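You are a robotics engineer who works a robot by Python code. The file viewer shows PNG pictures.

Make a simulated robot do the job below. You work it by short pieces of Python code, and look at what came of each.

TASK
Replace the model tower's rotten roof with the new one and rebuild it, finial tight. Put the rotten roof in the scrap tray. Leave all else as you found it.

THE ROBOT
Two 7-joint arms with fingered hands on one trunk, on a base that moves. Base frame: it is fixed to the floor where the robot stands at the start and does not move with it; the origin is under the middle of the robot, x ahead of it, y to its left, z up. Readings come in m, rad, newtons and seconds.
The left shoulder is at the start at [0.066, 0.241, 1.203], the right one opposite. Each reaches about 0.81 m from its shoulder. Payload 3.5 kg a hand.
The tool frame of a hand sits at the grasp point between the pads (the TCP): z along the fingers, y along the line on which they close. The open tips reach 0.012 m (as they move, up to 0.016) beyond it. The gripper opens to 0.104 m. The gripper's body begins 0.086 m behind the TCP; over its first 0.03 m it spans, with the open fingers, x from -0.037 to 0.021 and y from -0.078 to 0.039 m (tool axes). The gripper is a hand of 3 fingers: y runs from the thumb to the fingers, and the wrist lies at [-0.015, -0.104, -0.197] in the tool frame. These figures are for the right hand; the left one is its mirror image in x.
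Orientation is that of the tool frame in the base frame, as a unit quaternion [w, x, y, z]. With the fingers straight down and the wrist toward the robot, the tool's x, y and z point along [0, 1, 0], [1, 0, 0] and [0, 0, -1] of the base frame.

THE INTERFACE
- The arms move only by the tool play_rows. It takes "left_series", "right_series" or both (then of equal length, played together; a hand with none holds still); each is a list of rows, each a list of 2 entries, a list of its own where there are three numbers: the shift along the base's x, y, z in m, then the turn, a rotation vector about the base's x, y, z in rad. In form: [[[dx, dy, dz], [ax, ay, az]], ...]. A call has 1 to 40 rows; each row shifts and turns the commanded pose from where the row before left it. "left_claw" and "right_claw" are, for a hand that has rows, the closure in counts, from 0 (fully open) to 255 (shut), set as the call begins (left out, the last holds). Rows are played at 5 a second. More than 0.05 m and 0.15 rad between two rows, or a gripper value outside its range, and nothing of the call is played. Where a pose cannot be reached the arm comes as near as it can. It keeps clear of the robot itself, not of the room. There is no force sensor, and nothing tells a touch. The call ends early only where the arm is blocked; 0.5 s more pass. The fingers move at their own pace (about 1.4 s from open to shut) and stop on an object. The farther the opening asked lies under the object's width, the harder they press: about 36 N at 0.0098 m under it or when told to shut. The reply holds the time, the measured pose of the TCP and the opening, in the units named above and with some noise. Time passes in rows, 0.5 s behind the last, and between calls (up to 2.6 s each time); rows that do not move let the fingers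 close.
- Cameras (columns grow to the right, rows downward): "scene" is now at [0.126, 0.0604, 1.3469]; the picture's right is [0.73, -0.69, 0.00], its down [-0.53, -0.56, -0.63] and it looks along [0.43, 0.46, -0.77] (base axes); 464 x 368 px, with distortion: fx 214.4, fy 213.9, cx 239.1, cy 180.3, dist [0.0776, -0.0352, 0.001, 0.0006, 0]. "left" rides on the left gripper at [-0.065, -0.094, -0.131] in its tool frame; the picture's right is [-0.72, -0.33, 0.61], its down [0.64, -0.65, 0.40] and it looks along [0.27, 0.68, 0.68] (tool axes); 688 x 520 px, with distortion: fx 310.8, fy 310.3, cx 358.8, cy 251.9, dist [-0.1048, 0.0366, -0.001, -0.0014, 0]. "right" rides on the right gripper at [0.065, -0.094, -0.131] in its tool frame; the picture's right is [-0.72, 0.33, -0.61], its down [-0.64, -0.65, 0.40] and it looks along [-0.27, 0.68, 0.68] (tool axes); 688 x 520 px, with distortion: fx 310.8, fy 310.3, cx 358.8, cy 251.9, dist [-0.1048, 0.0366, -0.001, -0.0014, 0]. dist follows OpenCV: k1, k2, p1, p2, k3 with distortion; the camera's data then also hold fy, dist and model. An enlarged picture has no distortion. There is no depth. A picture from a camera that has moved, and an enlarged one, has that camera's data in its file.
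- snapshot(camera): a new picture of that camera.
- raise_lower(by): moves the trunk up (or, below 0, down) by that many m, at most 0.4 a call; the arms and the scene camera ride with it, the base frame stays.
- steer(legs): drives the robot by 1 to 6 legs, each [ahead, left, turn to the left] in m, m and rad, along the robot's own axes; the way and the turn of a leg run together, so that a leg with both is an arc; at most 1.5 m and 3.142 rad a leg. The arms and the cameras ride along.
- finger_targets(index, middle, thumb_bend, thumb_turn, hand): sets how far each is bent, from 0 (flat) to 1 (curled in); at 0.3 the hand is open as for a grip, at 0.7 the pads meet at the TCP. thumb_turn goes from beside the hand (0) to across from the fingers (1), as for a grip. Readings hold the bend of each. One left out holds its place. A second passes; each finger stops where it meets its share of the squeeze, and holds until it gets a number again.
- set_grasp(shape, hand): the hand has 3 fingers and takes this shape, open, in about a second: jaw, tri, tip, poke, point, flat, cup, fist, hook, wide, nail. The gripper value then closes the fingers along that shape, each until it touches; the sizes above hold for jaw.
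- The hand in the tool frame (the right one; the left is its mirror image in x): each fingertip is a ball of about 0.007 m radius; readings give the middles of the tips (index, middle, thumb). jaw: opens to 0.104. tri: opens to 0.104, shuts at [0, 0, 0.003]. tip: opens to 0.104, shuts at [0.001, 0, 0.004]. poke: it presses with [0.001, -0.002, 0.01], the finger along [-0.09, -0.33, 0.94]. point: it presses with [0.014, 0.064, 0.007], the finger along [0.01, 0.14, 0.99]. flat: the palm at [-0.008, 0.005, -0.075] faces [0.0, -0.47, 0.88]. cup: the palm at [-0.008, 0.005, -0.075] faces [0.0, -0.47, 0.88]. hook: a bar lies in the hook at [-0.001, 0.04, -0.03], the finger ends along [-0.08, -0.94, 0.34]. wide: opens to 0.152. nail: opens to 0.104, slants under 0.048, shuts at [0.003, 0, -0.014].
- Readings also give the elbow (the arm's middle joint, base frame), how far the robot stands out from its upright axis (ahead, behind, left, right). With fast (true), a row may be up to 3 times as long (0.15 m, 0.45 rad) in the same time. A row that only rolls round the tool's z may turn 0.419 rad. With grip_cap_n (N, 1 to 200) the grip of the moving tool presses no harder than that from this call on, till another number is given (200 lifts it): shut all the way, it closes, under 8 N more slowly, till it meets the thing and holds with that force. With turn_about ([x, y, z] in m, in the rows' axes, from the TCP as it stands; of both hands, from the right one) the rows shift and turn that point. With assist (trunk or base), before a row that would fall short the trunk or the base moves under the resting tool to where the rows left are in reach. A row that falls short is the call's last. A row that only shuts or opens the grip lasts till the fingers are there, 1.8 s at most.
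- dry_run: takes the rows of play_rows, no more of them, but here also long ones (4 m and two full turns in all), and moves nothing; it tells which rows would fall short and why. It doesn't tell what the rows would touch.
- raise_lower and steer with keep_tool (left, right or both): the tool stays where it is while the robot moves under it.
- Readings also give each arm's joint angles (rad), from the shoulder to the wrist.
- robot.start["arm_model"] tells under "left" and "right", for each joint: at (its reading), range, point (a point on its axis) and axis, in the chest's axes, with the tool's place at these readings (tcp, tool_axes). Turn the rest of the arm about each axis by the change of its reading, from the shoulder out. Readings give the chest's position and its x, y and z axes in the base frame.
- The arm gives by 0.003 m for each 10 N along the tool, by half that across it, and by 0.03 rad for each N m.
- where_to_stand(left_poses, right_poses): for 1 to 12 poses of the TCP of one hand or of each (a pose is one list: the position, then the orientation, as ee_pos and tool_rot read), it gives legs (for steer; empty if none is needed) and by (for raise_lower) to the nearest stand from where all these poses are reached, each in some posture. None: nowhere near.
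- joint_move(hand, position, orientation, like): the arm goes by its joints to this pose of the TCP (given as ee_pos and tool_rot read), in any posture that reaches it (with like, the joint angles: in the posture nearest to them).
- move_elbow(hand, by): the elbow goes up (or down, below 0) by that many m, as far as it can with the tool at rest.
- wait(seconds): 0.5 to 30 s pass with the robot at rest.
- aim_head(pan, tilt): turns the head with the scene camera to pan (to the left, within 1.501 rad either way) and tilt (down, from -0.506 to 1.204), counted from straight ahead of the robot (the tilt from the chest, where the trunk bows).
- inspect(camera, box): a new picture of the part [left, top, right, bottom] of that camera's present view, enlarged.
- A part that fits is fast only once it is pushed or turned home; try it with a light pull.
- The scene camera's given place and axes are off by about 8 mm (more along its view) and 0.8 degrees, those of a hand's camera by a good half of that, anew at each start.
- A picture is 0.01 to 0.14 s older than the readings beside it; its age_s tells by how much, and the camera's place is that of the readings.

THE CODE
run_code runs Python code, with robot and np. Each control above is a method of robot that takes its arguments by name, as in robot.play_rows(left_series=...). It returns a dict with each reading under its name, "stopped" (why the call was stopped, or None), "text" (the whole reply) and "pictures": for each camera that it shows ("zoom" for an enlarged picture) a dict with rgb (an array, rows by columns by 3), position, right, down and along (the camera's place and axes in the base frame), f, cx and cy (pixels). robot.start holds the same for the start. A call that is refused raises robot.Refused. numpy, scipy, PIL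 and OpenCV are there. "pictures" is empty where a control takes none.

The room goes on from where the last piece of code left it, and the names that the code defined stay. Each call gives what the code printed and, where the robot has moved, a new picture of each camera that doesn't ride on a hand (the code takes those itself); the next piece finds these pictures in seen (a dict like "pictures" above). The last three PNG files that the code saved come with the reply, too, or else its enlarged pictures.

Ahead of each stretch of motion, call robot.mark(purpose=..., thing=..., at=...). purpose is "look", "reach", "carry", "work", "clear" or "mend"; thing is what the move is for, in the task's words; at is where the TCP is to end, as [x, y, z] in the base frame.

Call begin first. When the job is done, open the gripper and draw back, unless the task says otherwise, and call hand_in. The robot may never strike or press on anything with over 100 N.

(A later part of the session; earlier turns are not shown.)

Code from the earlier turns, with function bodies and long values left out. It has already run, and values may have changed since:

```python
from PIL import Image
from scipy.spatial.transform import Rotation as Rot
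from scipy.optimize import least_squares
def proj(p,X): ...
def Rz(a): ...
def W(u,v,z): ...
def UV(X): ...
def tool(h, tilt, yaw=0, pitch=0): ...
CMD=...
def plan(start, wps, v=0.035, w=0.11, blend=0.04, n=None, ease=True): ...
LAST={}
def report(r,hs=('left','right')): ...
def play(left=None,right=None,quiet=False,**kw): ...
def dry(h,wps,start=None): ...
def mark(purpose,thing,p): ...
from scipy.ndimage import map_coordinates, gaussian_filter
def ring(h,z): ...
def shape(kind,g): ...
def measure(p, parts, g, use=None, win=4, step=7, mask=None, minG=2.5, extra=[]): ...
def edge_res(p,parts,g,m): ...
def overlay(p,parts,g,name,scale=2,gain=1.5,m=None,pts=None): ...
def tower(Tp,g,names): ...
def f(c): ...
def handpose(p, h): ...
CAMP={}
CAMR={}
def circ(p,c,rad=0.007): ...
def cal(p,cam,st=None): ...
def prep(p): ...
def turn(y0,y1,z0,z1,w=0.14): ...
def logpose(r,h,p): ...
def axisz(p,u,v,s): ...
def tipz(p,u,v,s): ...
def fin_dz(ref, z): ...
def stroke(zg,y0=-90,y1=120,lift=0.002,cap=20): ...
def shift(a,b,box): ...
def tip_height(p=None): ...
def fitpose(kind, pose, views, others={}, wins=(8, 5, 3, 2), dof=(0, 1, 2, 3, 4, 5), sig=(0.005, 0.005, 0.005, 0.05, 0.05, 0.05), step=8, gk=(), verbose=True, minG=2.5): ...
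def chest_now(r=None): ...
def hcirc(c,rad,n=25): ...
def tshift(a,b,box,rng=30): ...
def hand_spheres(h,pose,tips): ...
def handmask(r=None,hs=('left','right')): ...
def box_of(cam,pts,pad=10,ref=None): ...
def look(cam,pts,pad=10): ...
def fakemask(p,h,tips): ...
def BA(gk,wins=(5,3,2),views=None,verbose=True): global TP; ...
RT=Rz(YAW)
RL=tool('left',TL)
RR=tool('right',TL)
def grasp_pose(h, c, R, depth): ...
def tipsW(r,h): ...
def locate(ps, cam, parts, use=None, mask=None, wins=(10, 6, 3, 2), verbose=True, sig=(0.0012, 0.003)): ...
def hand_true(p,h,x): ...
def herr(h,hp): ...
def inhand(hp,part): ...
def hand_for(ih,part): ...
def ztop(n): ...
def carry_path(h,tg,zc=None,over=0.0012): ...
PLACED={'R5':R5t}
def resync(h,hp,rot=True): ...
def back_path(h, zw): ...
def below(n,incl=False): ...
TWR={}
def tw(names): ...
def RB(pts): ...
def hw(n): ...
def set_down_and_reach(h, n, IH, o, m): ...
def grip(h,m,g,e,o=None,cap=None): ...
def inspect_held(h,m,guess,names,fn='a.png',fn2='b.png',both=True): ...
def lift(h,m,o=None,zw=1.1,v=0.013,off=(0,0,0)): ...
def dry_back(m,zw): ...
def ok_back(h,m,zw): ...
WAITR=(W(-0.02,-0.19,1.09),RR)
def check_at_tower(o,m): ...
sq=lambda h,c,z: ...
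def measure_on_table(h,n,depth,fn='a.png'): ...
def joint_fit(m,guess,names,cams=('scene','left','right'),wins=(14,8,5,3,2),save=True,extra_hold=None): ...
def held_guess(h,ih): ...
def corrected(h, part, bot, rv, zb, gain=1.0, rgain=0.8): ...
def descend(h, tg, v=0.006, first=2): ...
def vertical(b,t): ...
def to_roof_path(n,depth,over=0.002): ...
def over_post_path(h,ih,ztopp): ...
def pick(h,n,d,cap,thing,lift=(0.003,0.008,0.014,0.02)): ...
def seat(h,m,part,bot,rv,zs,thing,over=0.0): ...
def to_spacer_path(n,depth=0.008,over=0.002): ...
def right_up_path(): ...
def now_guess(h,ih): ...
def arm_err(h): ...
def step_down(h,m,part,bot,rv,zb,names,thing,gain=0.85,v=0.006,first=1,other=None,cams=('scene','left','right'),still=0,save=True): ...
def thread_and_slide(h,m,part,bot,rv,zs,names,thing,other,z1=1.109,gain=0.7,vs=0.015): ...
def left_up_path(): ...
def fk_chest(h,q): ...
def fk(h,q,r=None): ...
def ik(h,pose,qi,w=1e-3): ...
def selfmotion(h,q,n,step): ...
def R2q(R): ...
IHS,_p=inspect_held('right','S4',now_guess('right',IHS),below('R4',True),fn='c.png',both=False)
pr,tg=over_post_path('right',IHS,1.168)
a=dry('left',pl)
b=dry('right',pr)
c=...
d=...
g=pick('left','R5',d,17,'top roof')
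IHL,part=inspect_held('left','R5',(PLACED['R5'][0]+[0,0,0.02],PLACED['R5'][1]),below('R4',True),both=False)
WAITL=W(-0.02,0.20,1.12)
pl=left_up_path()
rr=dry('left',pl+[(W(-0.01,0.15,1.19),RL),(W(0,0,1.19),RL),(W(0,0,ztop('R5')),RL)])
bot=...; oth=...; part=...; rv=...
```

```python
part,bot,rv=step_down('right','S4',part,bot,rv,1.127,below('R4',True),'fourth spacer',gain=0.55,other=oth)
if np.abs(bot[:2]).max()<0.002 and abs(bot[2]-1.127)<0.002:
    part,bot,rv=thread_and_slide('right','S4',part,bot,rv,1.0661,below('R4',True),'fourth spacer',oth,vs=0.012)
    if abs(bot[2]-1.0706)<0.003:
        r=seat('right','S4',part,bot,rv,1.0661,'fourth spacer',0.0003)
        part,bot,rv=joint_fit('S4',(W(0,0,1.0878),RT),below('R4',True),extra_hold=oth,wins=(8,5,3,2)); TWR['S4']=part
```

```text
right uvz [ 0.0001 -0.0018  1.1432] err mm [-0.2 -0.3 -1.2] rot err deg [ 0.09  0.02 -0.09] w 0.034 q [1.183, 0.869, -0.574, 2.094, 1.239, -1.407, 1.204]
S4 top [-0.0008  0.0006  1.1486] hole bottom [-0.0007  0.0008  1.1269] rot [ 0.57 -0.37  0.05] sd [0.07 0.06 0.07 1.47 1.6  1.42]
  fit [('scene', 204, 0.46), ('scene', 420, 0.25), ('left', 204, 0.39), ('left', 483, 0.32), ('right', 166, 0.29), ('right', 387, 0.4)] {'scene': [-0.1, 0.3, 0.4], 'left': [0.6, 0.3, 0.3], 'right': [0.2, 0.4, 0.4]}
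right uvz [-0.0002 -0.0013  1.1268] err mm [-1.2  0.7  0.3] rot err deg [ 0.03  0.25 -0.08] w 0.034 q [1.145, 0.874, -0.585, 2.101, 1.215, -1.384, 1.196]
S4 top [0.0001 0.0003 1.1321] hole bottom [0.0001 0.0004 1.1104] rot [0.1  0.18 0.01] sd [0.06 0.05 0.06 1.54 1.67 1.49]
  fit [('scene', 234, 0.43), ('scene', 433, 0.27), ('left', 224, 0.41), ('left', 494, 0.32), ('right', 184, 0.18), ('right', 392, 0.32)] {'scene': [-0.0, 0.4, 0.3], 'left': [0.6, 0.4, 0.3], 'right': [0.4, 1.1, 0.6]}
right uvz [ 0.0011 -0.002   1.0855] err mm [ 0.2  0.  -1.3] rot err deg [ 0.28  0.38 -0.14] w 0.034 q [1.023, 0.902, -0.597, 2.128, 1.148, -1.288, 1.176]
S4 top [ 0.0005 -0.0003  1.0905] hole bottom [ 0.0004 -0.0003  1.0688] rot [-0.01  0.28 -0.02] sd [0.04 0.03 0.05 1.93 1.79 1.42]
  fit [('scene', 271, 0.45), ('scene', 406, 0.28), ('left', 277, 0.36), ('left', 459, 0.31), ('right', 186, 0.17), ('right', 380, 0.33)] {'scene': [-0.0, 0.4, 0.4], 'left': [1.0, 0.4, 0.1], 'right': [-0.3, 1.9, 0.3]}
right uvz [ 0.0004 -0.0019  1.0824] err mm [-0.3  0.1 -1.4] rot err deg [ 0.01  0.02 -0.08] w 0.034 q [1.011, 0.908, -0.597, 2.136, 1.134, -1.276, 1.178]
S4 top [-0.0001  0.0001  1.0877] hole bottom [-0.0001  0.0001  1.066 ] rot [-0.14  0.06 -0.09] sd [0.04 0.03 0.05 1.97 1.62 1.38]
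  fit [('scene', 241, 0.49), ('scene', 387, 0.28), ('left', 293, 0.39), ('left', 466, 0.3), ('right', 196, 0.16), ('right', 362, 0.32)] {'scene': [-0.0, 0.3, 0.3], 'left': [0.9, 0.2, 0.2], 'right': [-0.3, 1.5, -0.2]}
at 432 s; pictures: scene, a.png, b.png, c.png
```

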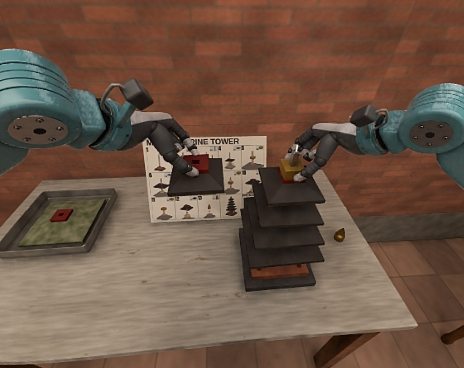

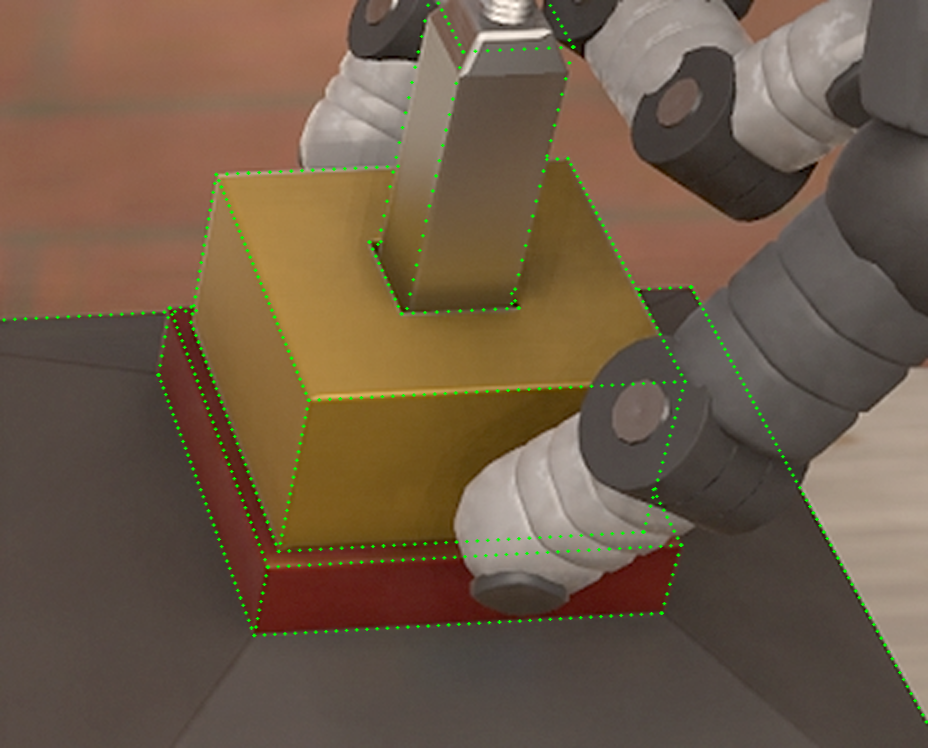

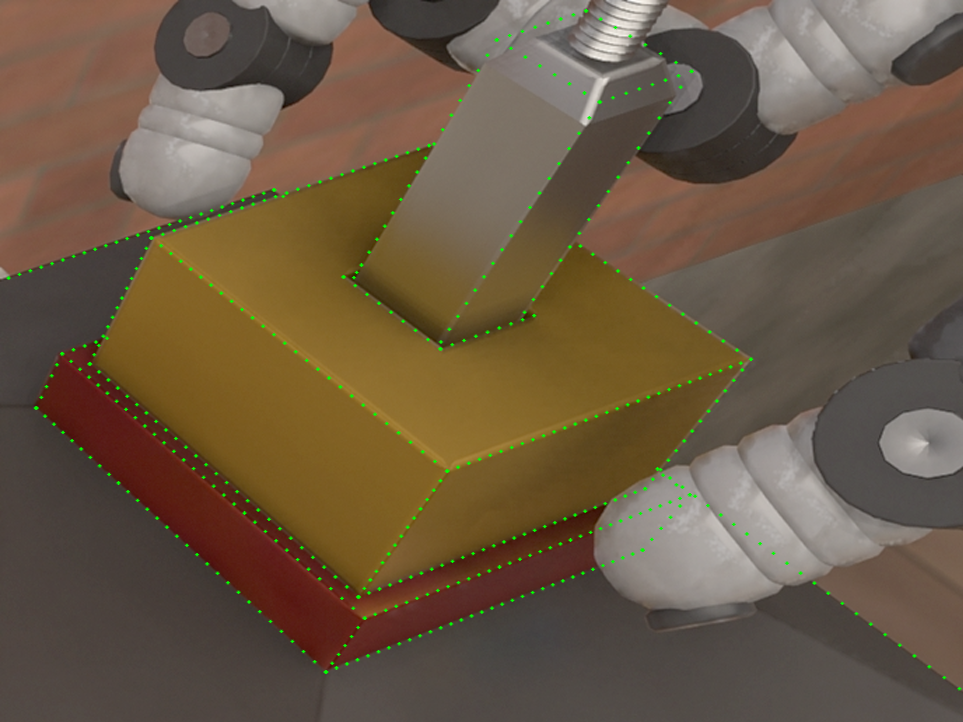

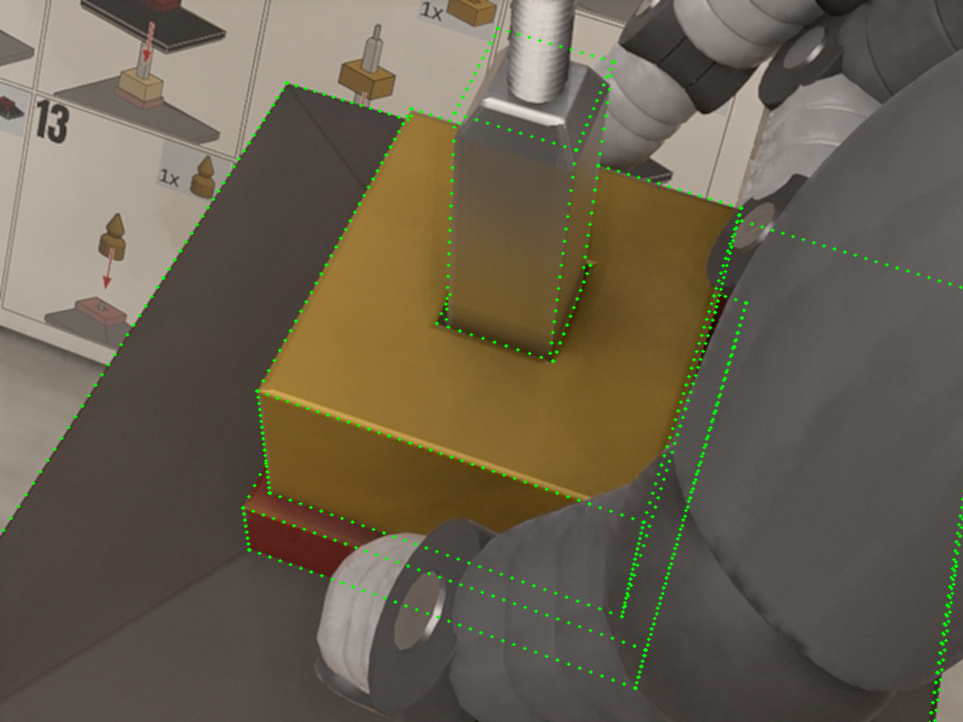

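```python
IHL,part=inspect_held('left','R5',now_guess('left',IHL),below('S4',True),fn='b.png',both=False)
pl,tg=over_post_path('left',IHL,1.185)
A=UV(CMD['right'][0])
pr=plan(CMD['right'],[(W(A[0],A[1]-0.06,A[2]+0.012),RR),WAITR],v=0.04,blend=0.04)
print([UV(p).round(3).tolist() for p,_ in pl]); print([UV(p).round(3).tolist() for p,_ in pr]); a=dry('left',pl); b=dry('right',pr)
if all(x['text'].startswith('every') for x in (a,b)):
    mark('carry','top roof',tg[0]); r=play(left=[CMD['left']]*2+pl+[pl[-1]],right=pr)
    part,bot,rv=joint_fit('R5',now_guess('left',IHL),below('S4',True))
    if np.abs(bot[:2]).max()<0.004 and np.abs(np.degrees(rv)).max()<3:
        part,bot,rv=step_down('left','R5',part,bot,rv,1.127,below('S4',True),'top roof',gain=0.75)
```

```text
R5 uvz [-0.0195  0.1979  1.1217] rot [0.15 0.2  0.42] sd [0.07 0.07 0.14 2.25 2.2  1.3 ] [(224, 0.38)] {}
in hand [-0.9 -2.6  1.5]
[[-0.019, 0.195, 1.127], [-0.017, 0.183, 1.144], [-0.015, 0.166, 1.167], [-0.012, 0.145, 1.183], [-0.009, 0.12, 1.189], [-0.007, 0.091, 1.188], [-0.004, 0.061, 1.187], [-0.002, 0.032, 1.185], [0.0, 0.011, 1.184], [0.001, 0.003, 1.183]]
[[0.001, -0.013, 1.086], [0.001, -0.039, 1.091], [-0.002, -0.077, 1.095], [-0.008, -0.115, 1.093], [-0.014, -0.152, 1.092], [-0.018, -0.179, 1.091], [-0.02, -0.19, 1.09]]
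every row is in reach
left fingertips at the last pose, as now bent (base frame): [[0.424, 0.39, 1.182], [0.382, 0.424, 1.227], [0.37, 0.374, 1.182]]
every row is in reach
right fingertips at the last pose, as now bent (base frame): [[0.469, 0.208, 1.086], [0.443, 0.161, 1.124], [0.401, 0.186, 1.087]]
left uvz [0.0011 0.0009 1.1838] err mm [ 0.2 -1.6  0.3] rot err deg [ 0.13 -0.17 -0.04] w 0.0408 q [1.681, 0.023, -1.103, 1.602, 0.915, -1.45, 1.651]
right uvz [-0.0188 -0.1883  1.0913] err mm [1.2 1.7 1.3] rot err deg [ 0.02  0.26 -0.04] w 0.0566 q [0.648, 1.445, -0.298, 1.892, 1.789, -0.997, 0.536]
R5 top [-0.0007 -0.0021  1.1844] hole bottom [-0.0003 -0.0018  1.1444] rot [ 0.33 -0.53 -0.82] sd [0.07 0.06 0.07 0.88 0.9  0.88]
  fit [('scene', 308, 0.31), ('scene', 457, 0.29), ('left', 279, 0.28), ('left', 366, 0.31), ('right', 265, 0.22), ('right', 567, 0.24)] {'scene': [-0.0, 0.3, 0.3], 'left': [1.3, 1.1, 2.0], 'right': [0.1, 1.5, -0.0]}
left uvz [0.0013 0.0043 1.1666] err mm [-0.   0.2  0.6] rot err deg [-0.05  0.01 -0.1 ] w 0.0408 q [1.658, 0.047, -1.134, 1.635, 0.902, -1.426, 1.684]
R5 top [-0.0001  0.0006  1.1669] hole bottom [-0.0001  0.0005  1.1269] rot [-0.21  0.05 -0.4 ] sd [0.07 0.06 0.06 0.92 0.93 0.86]
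  fit [('scene', 339, 0.28), ('scene', 472, 0.3), ('left', 294, 0.29), ('left', 374, 0.31), ('right', 338, 0.37), ('right', 579, 0.29)] {'scene': [0.0, 0.3, 0.2], 'left': [1.0, 1.0, 1.4], 'right': [0.2, 1.4, 0.4]}
at 436 s; pictures: scene, a.png, b.png, c.png
```

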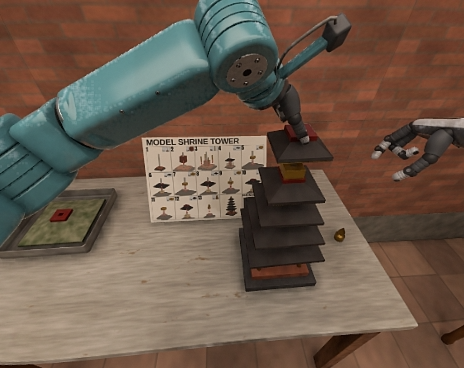

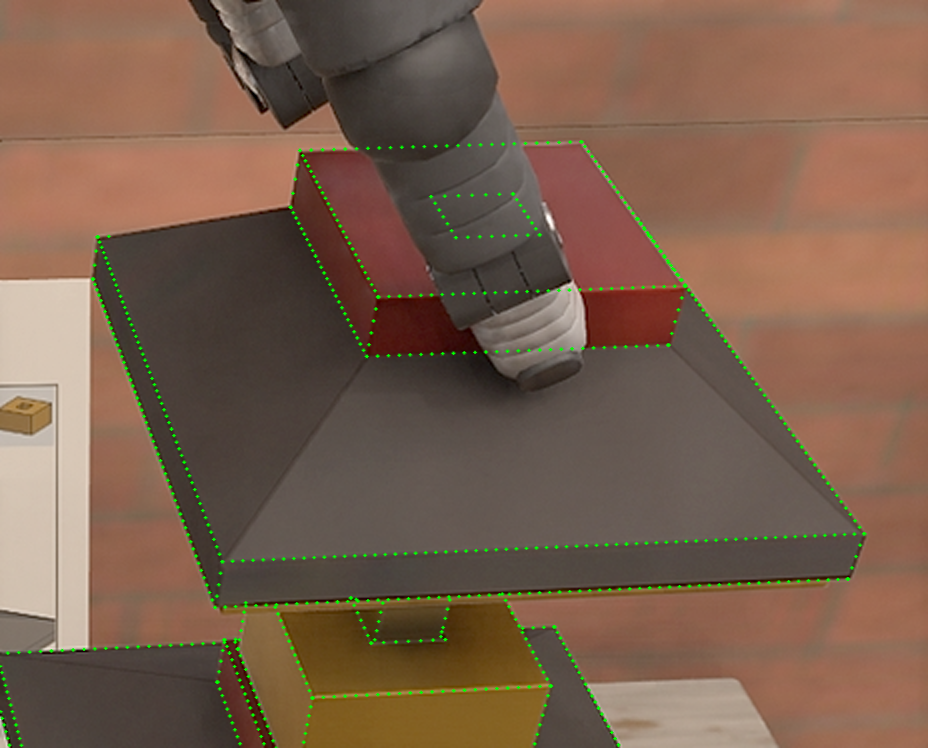

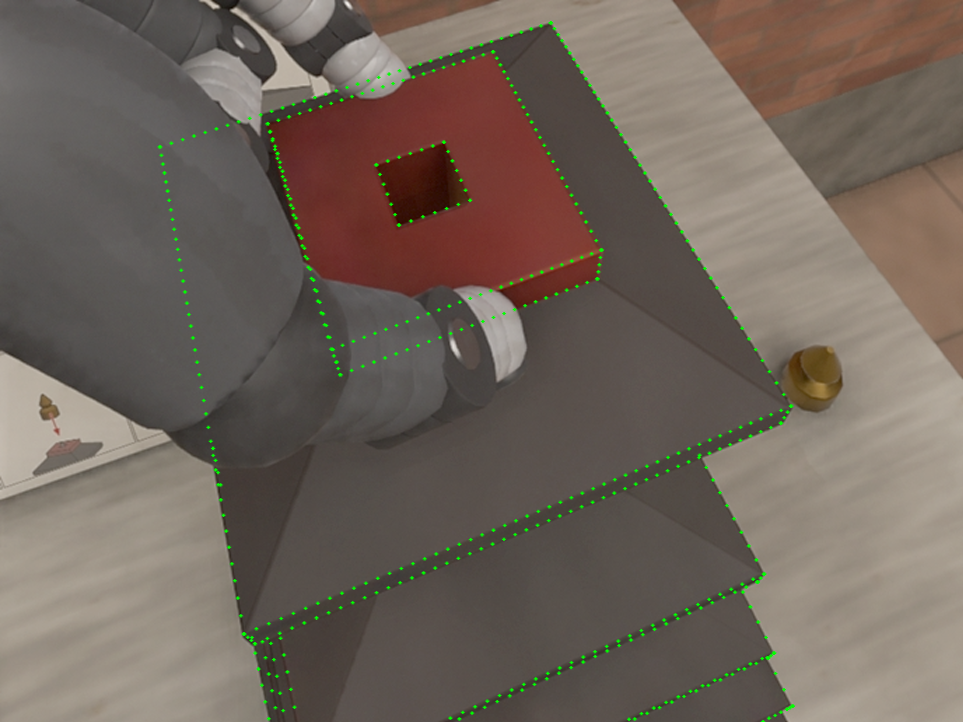

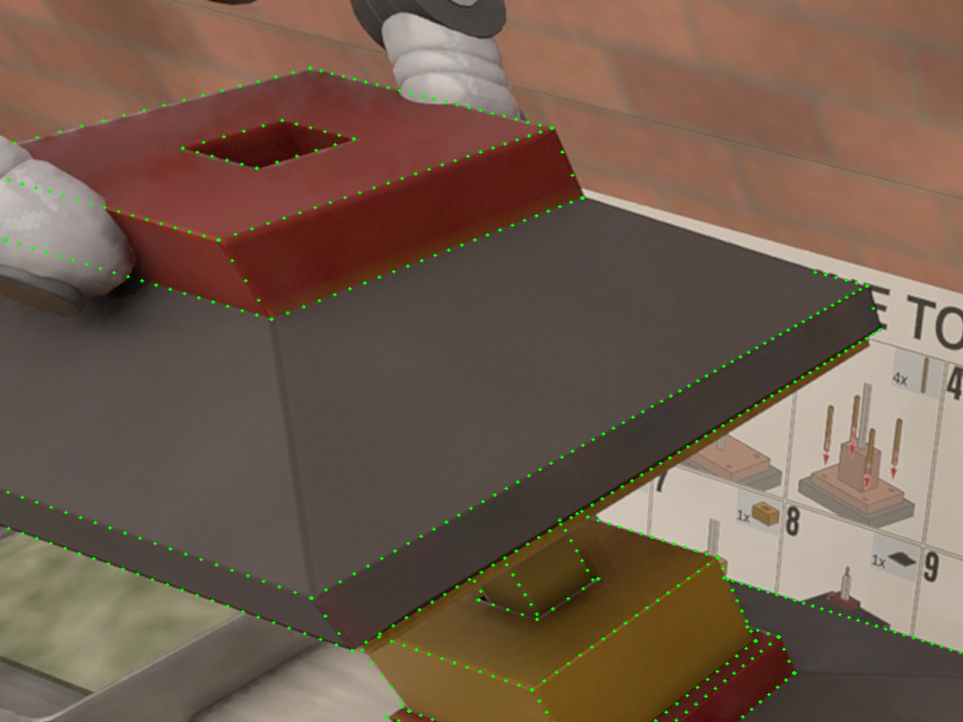

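```python
part,bot,rv=step_down('left','R5',part,bot,rv,1.0922,below('S4',True),'top roof',gain=0.8,v=0.0045)
if abs(bot[2]-1.0922)<0.0025 and np.abs(bot[:2]).max()<0.0013:
    r=seat('left','R5',part,bot,rv,1.0877,'top roof',0.0)
    part,bot,rv=joint_fit('R5',(W(0,0,1.1277),RT),below('S4',True),wins=(8,5,3,2))
    print('expected top',ztop('R5')); TWR['R5']=part
```

```text
left uvz [0.002  0.0031 1.1319] err mm [ 0.6 -0.6  0.6] rot err deg [-0.23 -0.01 -0.06] w 0.0408 q [1.588, 0.063, -1.178, 1.674, 0.833, -1.395, 1.716]
R5 top [0.0007 0.0003 1.1324] hole bottom [ 0.0003 -0.0001  1.0924] rot [-0.53  0.53  0.78] sd [0.06 0.06 0.06 0.92 0.92 0.79]
  fit [('scene', 355, 0.34), ('scene', 415, 0.3), ('left', 334, 0.34), ('left', 402, 0.3), ('right', 371, 0.3), ('right', 573, 0.25)] {'scene': [-0.2, 0.4, -0.1], 'left': [0.1, -0.0, 0.2], 'right': [0.1, 1.6, 0.1]}
left uvz [0.0016 0.0028 1.1284] err mm [ 0.4 -0.7  1.8] rot err deg [0.02 0.18 0.32] w 0.0408 q [1.587, 0.061, -1.183, 1.672, 0.829, -1.398, 1.714]
R5 top [-0.     -0.0003  1.1281] hole bottom [-0.0001 -0.0003  1.0881] rot [0.07 0.05 0.82] sd [0.06 0.06 0.07 0.99 0.99 0.81]
  fit [('scene', 343, 0.3), ('scene', 393, 0.32), ('left', 240, 0.19), ('left', 301, 0.21), ('right', 387, 0.3), ('right', 580, 0.29)] {'scene': [0.0, 0.5, -0.0], 'left': [0.2, -0.4, 2.2], 'right': [-0.1, 1.8, 0.0]}
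expected top 1.1279854376534302
at 440 s; pictures: scene, a.png, b.png, c.png
```

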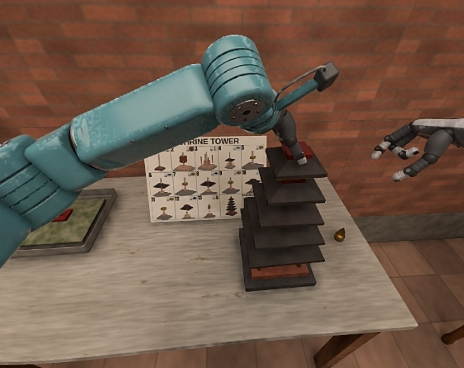

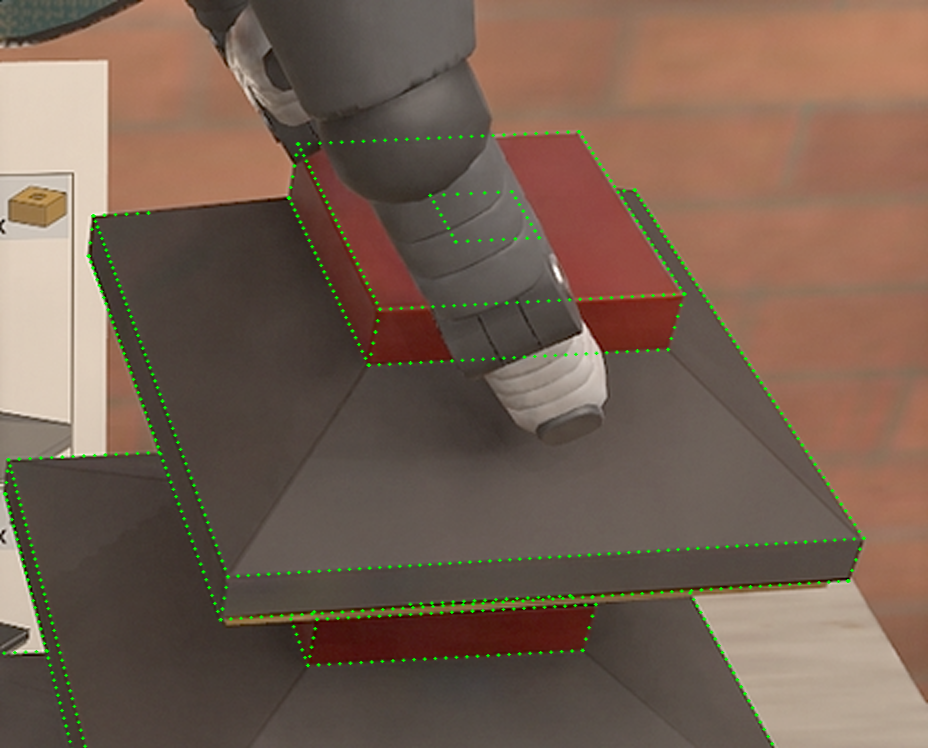

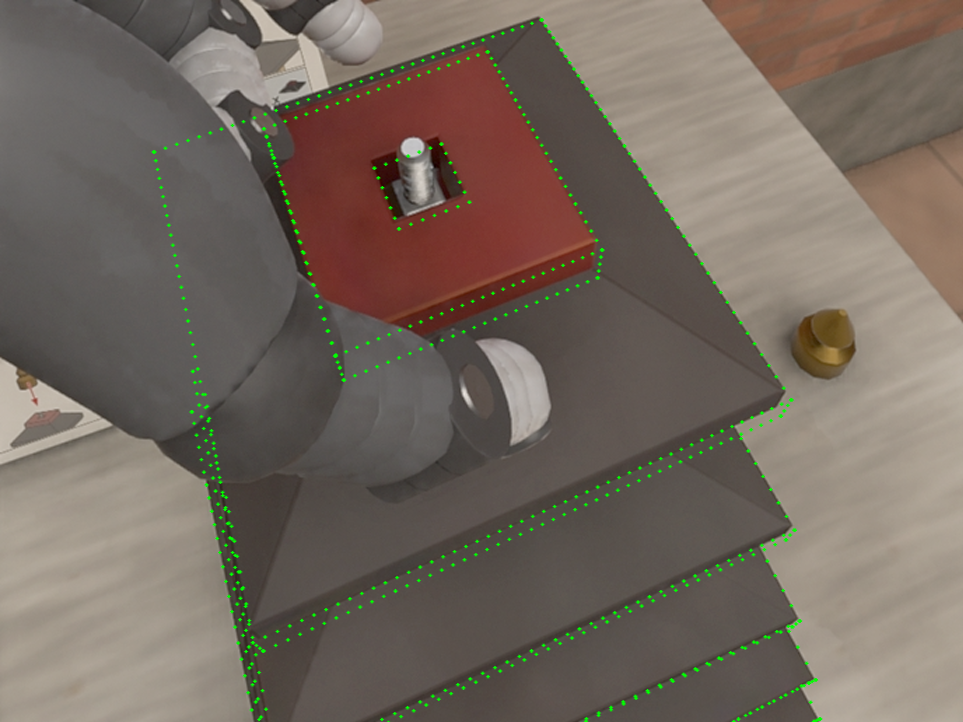

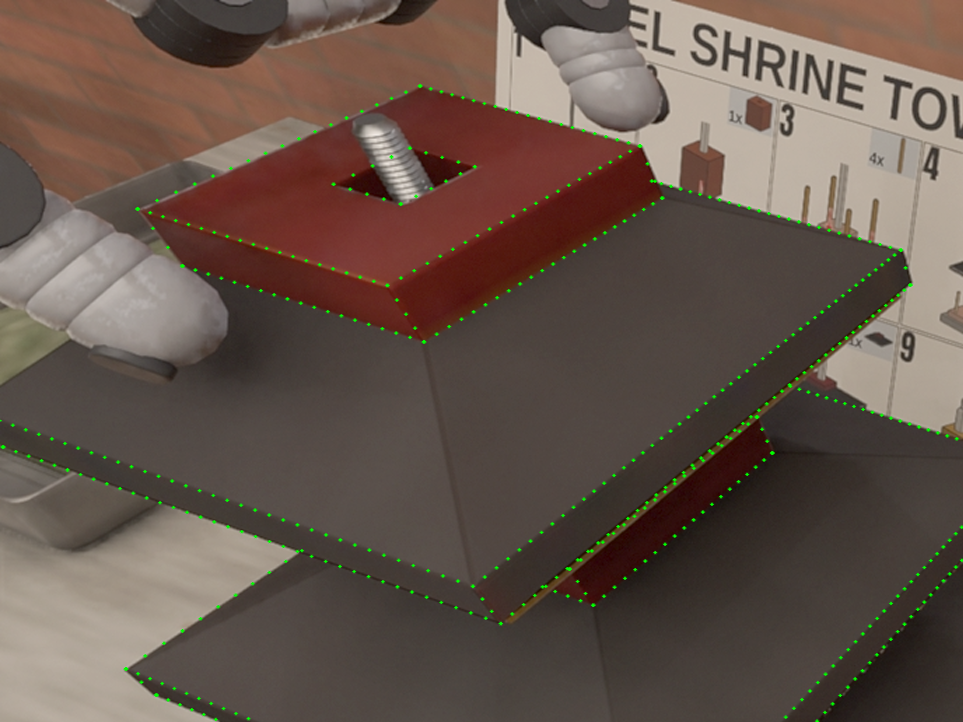

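```python
def cam_of(h,pose):
    M=pose[1]@CAMR[h]; return pose[0]+pose[1]@CAMP[h],M
for P_,yw in [((-0.02,0.21,1.11),0),((0.02,0.22,1.11),-20),((0.03,0.22,1.10),-30),((0.04,0.21,1.09),-35)]:
    pose=(W(*P_),tool('left',35,yw)); o,M=cam_of('left',pose)
    for z in (1.128,1.21):
        x=M.T@(W(0,0,z)-o); print(P_,yw,'cam',UV(o).round(3),'px',(310*x[:2]/x[2]+[358.8,252]).round(0))
RF=tool('right',0,20)
pr=plan(CMD['right'],[(W(0.04,-0.235,0.90),RF),(W(0.05,-0.24,0.80),RF)],v=0.04,blend=0.05)
b=dry('right',pr+[(W(0.05,-0.24,0.7335),RF),(W(0.05,-0.24,0.80),RF),(W(0.0,-0.19,1.0),tool('right',0,50)),(W(0,-0.10,1.17),tool('right',0,80)),(W(0,0,1.17),tool('right',0,120)),(W(0,0,1.146),tool('right',0,120))]+[(W(0,0,1.146),tool('right',0,y)) for y in (70,20,-30,-90,-30,20,70,120)])
```

```text
(-0.02, 0.21, 1.11) 0 cam [-0.114  0.232  1.254] px [648. 171.]
(-0.02, 0.21, 1.11) 0 cam [-0.114  0.232  1.254] px [746.  19.]
(0.02, 0.22, 1.11) -20 cam [-0.061  0.273  1.254] px [605. 146.]
(0.02, 0.22, 1.11) -20 cam [-0.061  0.273  1.254] px [674.   9.]
(0.03, 0.22, 1.1) -30 cam [-0.04   0.286  1.244] px [572. 122.]
(0.03, 0.22, 1.1) -30 cam [-0.04   0.286  1.244] px [627. -15.]
(0.04, 0.21, 1.09) -35 cam [-0.024  0.282  1.234] px [562. 110.]
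(0.04, 0.21, 1.09) -35 cam [-0.024  0.282  1.234] px [616. -36.]
right hand would fall short: row 20, 21, 22, 23 (row 20: the arm would meet the other arm; short by 0.001 m and 0.454 rad; another posture of the arm reaches the last pose; with assist the robot looks for a place from which the rows are in reach)
right fingertips at the last pose, as now bent (base frame): [[0.372, 0.406, 1.142], [0.407, 0.386, 1.193], [0.424, 0.358, 1.143]]
at 440 s; pictures: scene
```

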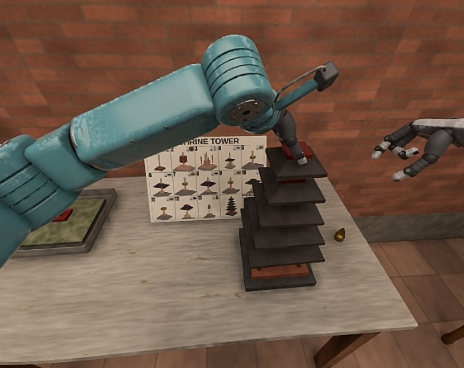

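```python
A=UV(CMD['left'][0]); VIEWL=(W(0.02,0.23,1.12),tool('left',35,-20))
pl=plan(CMD['left'],[(W(A[0],A[1]+0.05,A[2]+0.025),RL),VIEWL],v=0.04,blend=0.04)
a=dry('left',pl); b=dry('right',pr)
if all(x['text'].startswith('every') for x in (a,b)):
    mark('reach','finial',W(0.05,-0.24,0.7335))
    r=robot.set_grasp(shape='jaw',hand='right'); LAST['r']=r
    r=play(left=pl,right=pr,right_claw=100)
    pf=look('right',np.r_[ring(0.03,-0.0),ring(0.02,0.06)]@RT.T+W(0.05,-0.24,0.72),6); Image.fromarray(pf['rgb']).save('a.png')
    ps_=look('scene',np.r_[ring(0.03,-0.0),ring(0.02,0.06)]@RT.T+W(0.05,-0.24,0.72),6); Image.fromarray(ps_['rgb']).save('b.png')
    b=dry('right',[(W(0.05,-0.24,0.7335),RF),(W(0.05,-0.24,0.80),RF),(W(0.0,-0.19,1.0),tool('right',0,50)),(W(0,-0.10,1.17),tool('right',0,80)),(W(0,0,1.17),tool('right',0,120)),(W(0,0,1.146),tool('right',0,120))]+[(W(0,0,1.146),tool('right',0,y)) for y in (70,20,-30,-90,-30,20,70,120)])
    print(pf['rgb'].shape,ps_['rgb'].shape)
```

```text
every row is in reach
left fingertips at the last pose, as now bent (base frame): [[0.387, 0.604, 1.118], [0.345, 0.643, 1.155], [0.306, 0.608, 1.119]]
every row is in reach
right fingertips at the last pose, as now bent (base frame): [[0.546, 0.19, 0.796], [0.52, 0.159, 0.847], [0.489, 0.147, 0.797]]
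left uvz [0.0187 0.2272 1.1195] err mm [-1.3 -2.8 -0.5] rot err deg [-0.06 -0.27  0.18] w 0.0675 q [1.391, 0.71, -0.927, 1.817, 1.435, -1.189, 0.859]
right uvz [ 0.047  -0.2408  0.8   ] err mm [-3.  -0.8  0. ] rot err deg [ 0.17 -0.16 -0.08] w 0.0621 q [0.632, 0.935, -0.635, 1.372, 1.169, -0.803, -0.215]
every row is in reach
right fingertips at the last pose, as now bent (base frame): [[0.365, 0.404, 1.142], [0.376, 0.417, 1.142], [0.426, 0.356, 1.143]]
(516, 688, 3) (374, 464, 3)
at 444 s; pictures: scene, a.png, b.png
```

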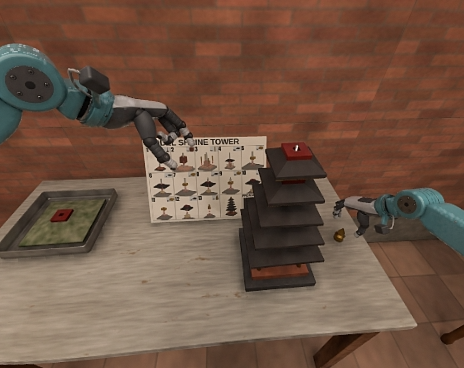

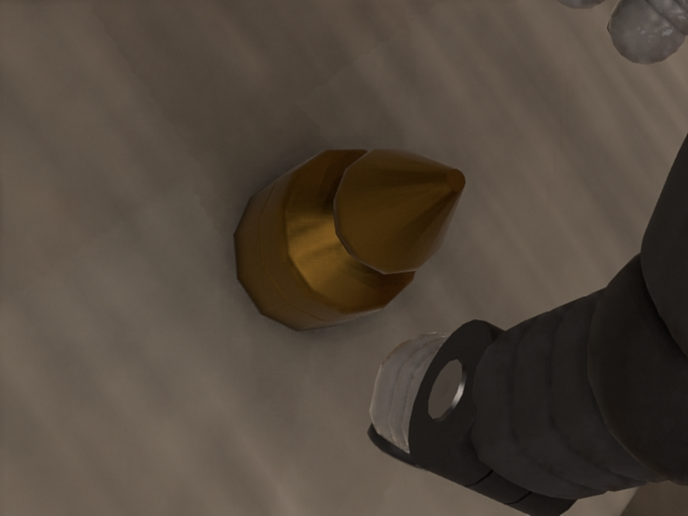

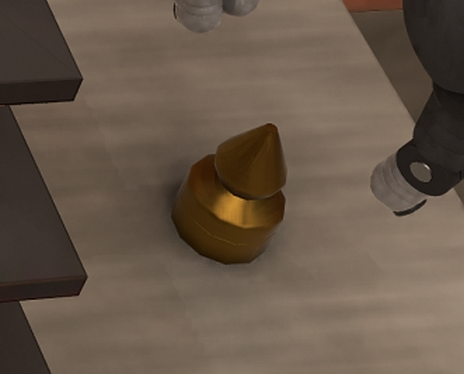

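```python
from scipy.spatial import ConvexHull
import cv2
FP=np.array([0.015,0.018,0.027,0.007,0.036,0.0105,0.0557,0.0015])  # r0,z1,z2,r2,z3,r3,z4,r4
def fin_V(pose,fp):
    r0,z1,z2,r2,z3,r3,z4,r4=fp; a=np.arange(12)*np.pi/6
    V=np.concatenate([np.c_[r*np.cos(a),r*np.sin(a),np.full(12,z)] for z,r in ((0,r0),(z1,r0),(z2,r2),(z3,r3),(z4,r4))])
    return V@pose[1].T+pose[0]
def fin_samples(p,pose,fp,step=5):
    V=fin_V(pose,fp); q=proj(p,V); H=[]
    for k in range(4):
        idx=np.arange(12*k,12*k+24); h=ConvexHull(q[idx]); H.append((idx[h.vertices],h.equations))
    I=[];J=[];T=[];seen_=set()
    for k,(vs,eq) in enumerate(H):
        for i,j in zip(vs,np.roll(vs,-1)):
            if (i,j) in seen_: continue
            seen_.add((i,j)); n=int(np.linalg.norm(q[i]-q[j])/step)
            for t in (np.arange(n)+1)/(n+1):
                x=q[i]*(1-t)+q[j]*t
                if all((e[:,:2]@x+e[:,2]).max()>-0.3 for kk,(v_,e) in enumerate(H) if kk!=k): I.append(i);J.append(j);T.append(t)
    return np.array(I),np.array(J),np.array(T)[:,None]
def fin_measure(p,pose,fp,win,mask=None,occ=[]):
    prep(p); im=p['_f']; hh,ww=im.shape[:2]
    I,J,T=fin_samples(p,pose,fp); V=fin_V(pose,fp); X=V[I]*(1-T)+V[J]*T; q=proj(p,X)
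    tg=proj(p,V[J])-proj(p,V[I]); tg/=np.linalg.norm(tg,axis=1)[:,None]; nn=np.c_[tg[:,1],-tg[:,0]]
    ok=(q[:,0]>win+3)&(q[:,1]>win+3)&(q[:,0]<ww-win-4)&(q[:,1]<hh-win-4)
    if mask is not None: ok&=~mask(p,X,q)
    I,J,T,q,tg,nn=I[ok],J[ok],T[ok],q[ok],tg[ok],nn[ok]
    if '_b' not in p:
        f=p['rgb'].astype(float); p['_b']=gaussian_filter((f[:,:,1]-f[:,:,2])/(f[:,:,1]+f[:,:,2]+8),1.0)
    ss=np.arange(-win-1,win+1.01,0.5); tt=np.arange(-2,3)
    Pq=q[:,None,None,:]+nn[:,None,None,:]*ss[None,:,None,None]+tg[:,None,None,:]*tt[None,None,:,None]
    prof=map_coordinates(p['_b'],[Pq[...,1],Pq[...,0]],order=1).mean(2)
    gm=prof[:,:-2]-prof[:,2:]; s2=ss[1:-1]
    sc=np.maximum(gm[:,1:-1],0)*np.exp(-0.5*(s2[1:-1]/(0.9*win))**2); k=sc.argmax(1)+1; ar=np.arange(len(k))
    a,b,c=gm[ar,k-1],gm[ar,k],gm[ar,k+1]; off=s2[k]+np.clip(0.25*(a-c)/np.minimum(a-2*b+c,-1e-9),-.5,.5)
    good=(b>0.015)&(b>=a)&(b>=c)
    return I[good],J[good],T[good],(q+nn*off[:,None])[good],nn[good]
def fin_res(p,pose,fp,m):
    I,J,T,q,nn=m; V=fin_V(pose,fp)
    return ((proj(p,V[I]*(1-T)+V[J]*T)-q)*nn).sum(1) if len(I) else np.zeros(0)
def fin_overlay(p,pose,fp,fn,s=2,m=None):
    im=cv2.resize(p['rgb'],None,fx=s,fy=s,interpolation=cv2.INTER_CUBIC); im=np.clip(255*(im/255.)**0.7,0,255).astype(np.uint8)
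    I,J,T=fin_samples(p,pose,fp); V=fin_V(pose,fp)
    for x in proj(p,V[I]*(1-T)+V[J]*T): cv2.circle(im,(int((x[0]+.5)*s),int((x[1]+.5)*s)),1,(0,255,0),-1)
    if m is not None:
        for x in m[3]: cv2.circle(im,(int((x[0]+.5)*s),int((x[1]+.5)*s)),1,(0,128,255),-1)
    Image.fromarray(im).save(fn)
views=[cal(pf,'right'),cal(ps_,'scene')]; hm=handmask()
best=None
for ph in (0,10,20):
    x=np.r_[0.05,-0.24,0.72,np.radians(ph),FP,0,0,0]
    mk=lambda x:(W(*x[:3]),Rz(x[3])); x0=x.copy()
    sg=np.r_[.01,.01,.0007,1,.0002,.003,.004,.003,.004,.002,.001,.001,.003,.003,.003]
    pose_of=lambda x,i:(mk(x)[0]+(x[12:15] if i==1 else 0),mk(x)[1])
    for win in (25,16,10,6,4,3):
        ms=[fin_measure(p,pose_of(x,i),x[4:12],win,hm) for i,p in enumerate(views)]
        def f(x):
            R=[]
            for i,(p,m) in enumerate(zip(views,ms)):
                e=fin_res(p,pose_of(x,i),x[4:12],m)/max(0.6,win/4); R.append(np.sign(e)*np.sqrt(np.log1p(e*e)))
            return np.concatenate(R+[(x-x0)/sg])
        s=least_squares(f,x,x_scale=0.001,max_nfev=20); x=s.x
    print(ph,s.cost,[len(m[0]) for m in ms],x.round(4))
    if best is None or s.cost/sum(len(m[0]) for m in ms)<best[0]: best=(s.cost/sum(len(m[0]) for m in ms),x,ms)
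x=best[1]
for i,(p,fn) in enumerate(zip(views,('a.png','b.png'))): fin_overlay(p,pose_of(x,i),x[4:12],fn,2,best[2][i])
```

```text
0 19.655586881910168 [67, 37] [ 0.0502 -0.2393  0.7197  0.0268  0.0152  0.0212  0.027   0.007   0.0295  0.0124  0.0557  0.0015 -0.0021  0.0003  0.0023]
10 17.630341121393595 [71, 40] [ 0.0503 -0.2394  0.7197  0.0243  0.0153  0.021   0.027   0.007   0.0299  0.0122  0.0557  0.0015 -0.0024  0.0003  0.0027]
20 18.014339354482498 [61, 43] [ 0.0501 -0.2393  0.7198  0.5081  0.0153  0.0211  0.027   0.007   0.0296  0.0123  0.0557  0.0015 -0.0019  0.0001  0.002 ]
at 444 s; pictures: a.png, b.png
```

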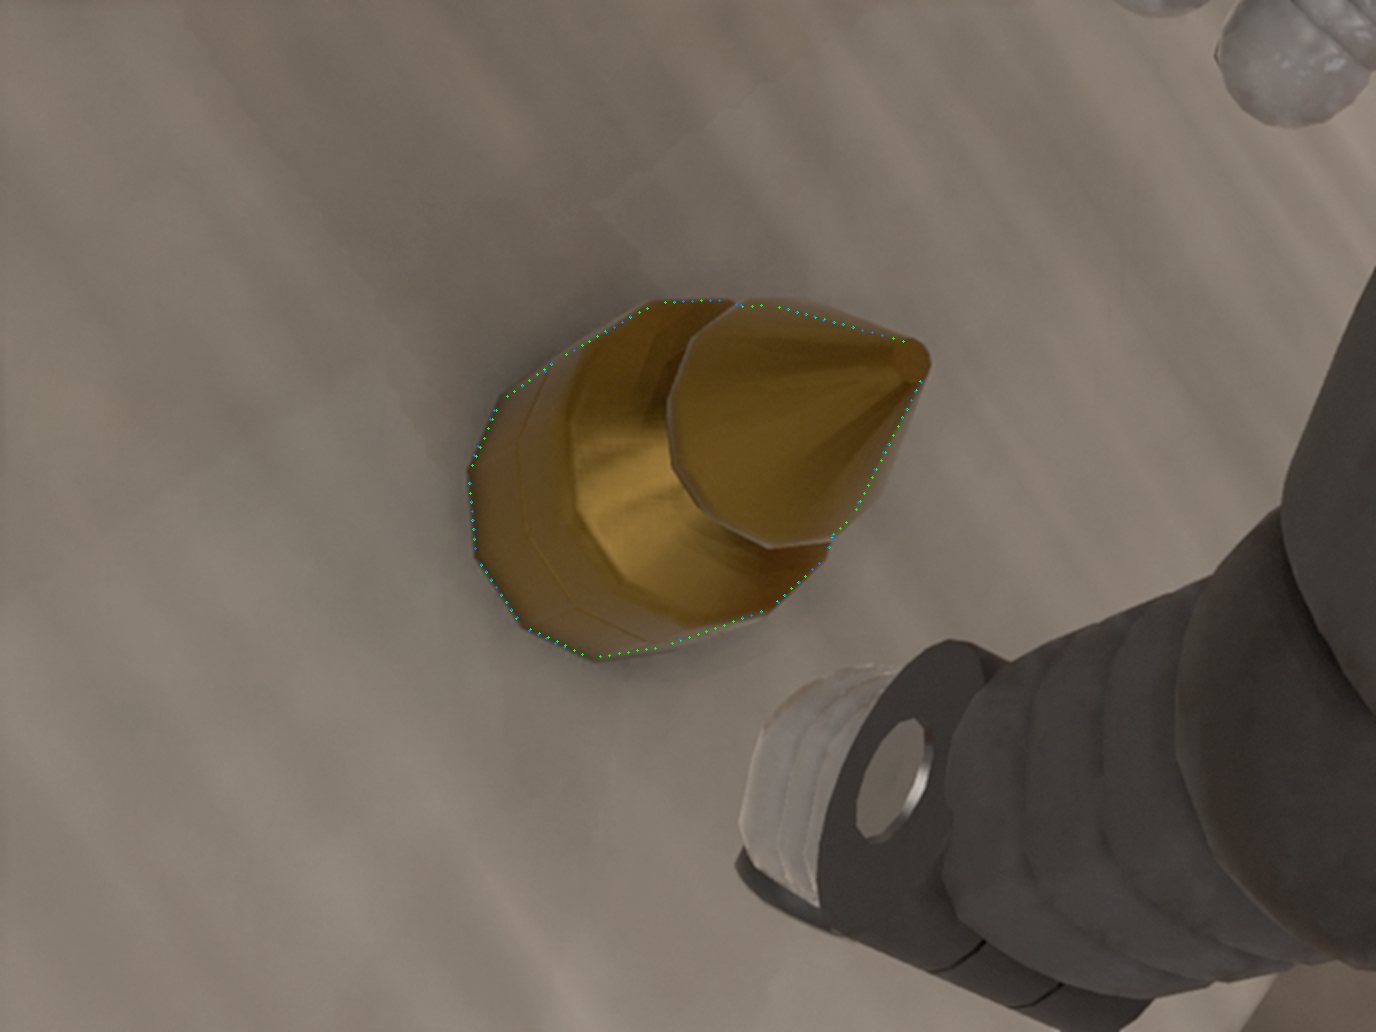

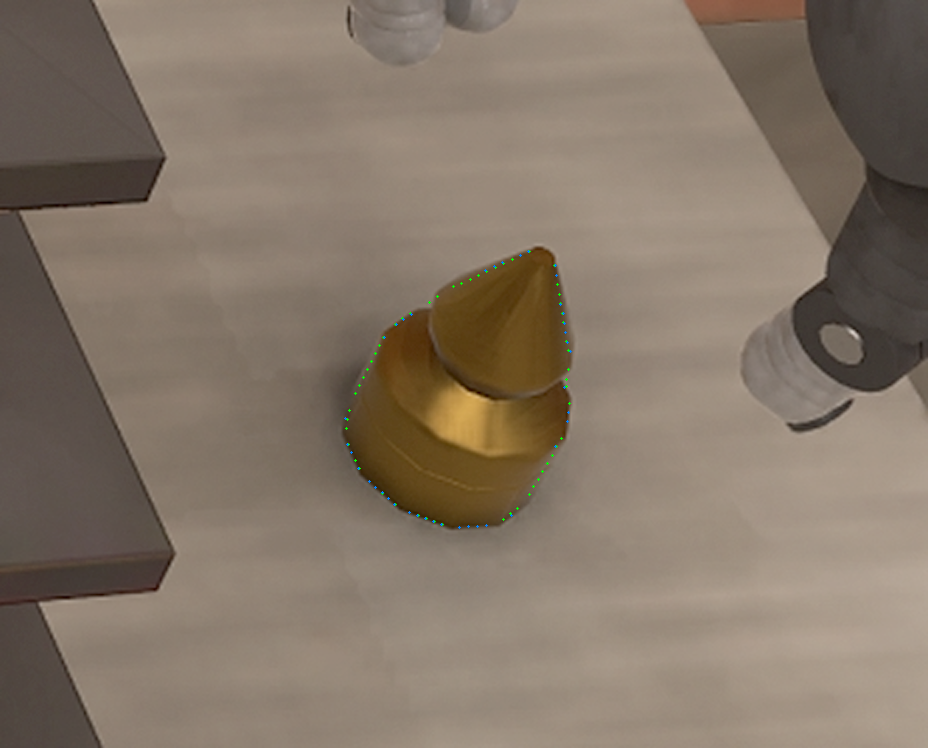

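```python
FP=x[4:12].copy(); FP[4]=0.034; FP[5]=0.0113; FIN0=mk(x)
def fin_fit(views,guess,wins=(20,12,8,5,3),tilt=0.01,zs=0.004,fp=None,free_fp=False):
    fp0=FP if fp is None else fp; hm=handmask(); x=np.zeros(6+8)
    mk=lambda x:(guess[0]+RT@x[:3],Rot.from_rotvec(RT@np.r_[x[3:5],0]).as_matrix()@guess[1]@Rz(x[5]))
    sg=np.r_[.005,.005,zs,tilt,tilt,.3,np.array([.0002,.003,.004,.003,.004,.002,.001,.001])*(1 if free_fp else 1e-3)]
    for win in wins:
        ms=[fin_measure(p,mk(x),fp0+x[6:],win,hm) for p in views]
        def f(x):
            R=[]
            for p,m in zip(views,ms):
                e=fin_res(p,mk(x),fp0+x[6:],m)/max(0.6,win/4); R.append(np.sign(e)*np.sqrt(np.log1p(e*e)))
            return np.concatenate(R+[x/sg])
        s=least_squares(f,x,x_scale=0.001,max_nfev=20); x=s.x
    sd=np.sqrt(np.diag(np.linalg.inv(s.jac.T@s.jac)))[:5]
    pose=mk(x); ax=RT.T@pose[1][:,2]
    print('finial bottom',UV(pose[0]),'lean deg',np.degrees(ax[:2]).round(2),'sd',(sd*1000).round(2),'n',[(len(m[0]),round(float(np.median(np.abs(fin_res(p,pose,fp0+x[6:],m)))),2)) for p,m in zip(views,ms) if len(m[0])], (fp0+x[6:]).round(4) if free_fp else '')
    return pose,fp0+x[6:],ms
gF=(FIN0[0]*[1,1,0]+[0,0,0.7352],RF)
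mark('reach','finial',gF[0]); r=play(right=plan(CMD['right'],[gF],v=0.025))
p=look('right',np.r_[ring(0.025,-0.0),ring(0.02,0.06)]@RT.T+FIN0[0],6); pc=cal(p,'right')
pose,_,ms=fin_fit([pc],FIN0,zs=0.002); fin_overlay(pc,pose,FP,'a.png',2,ms[0])
hp=handpose(p,'right'); ihF=inhand(hp,pose); print('finial bottom in tool frame mm',(ihF[0]*1000).round(1), r['right_fingertips'])
```

```text
right uvz [ 0.0517 -0.2391  0.7367] err mm [1.5 0.2 1.5] rot err deg [ 0.17 -0.16 -0.08] w 0.0621 q [0.62, 0.81, -0.658, 1.159, 1.196, -0.689, -0.375]
finial bottom [ 0.0503 -0.2384  0.7197] lean deg [0.24 0.4 ] sd [0.18 0.06 0.29 3.27 4.85] n [(55, 0.35)] 
finial bottom in tool frame mm [-0.3 -0.6 16.5] [[0.0055, 0.0395, 0.0042], [-0.0111, 0.0396, 0.0043], [0.0001, -0.0389, 0.0035]]
at 445 s; pictures: scene, a.png
```

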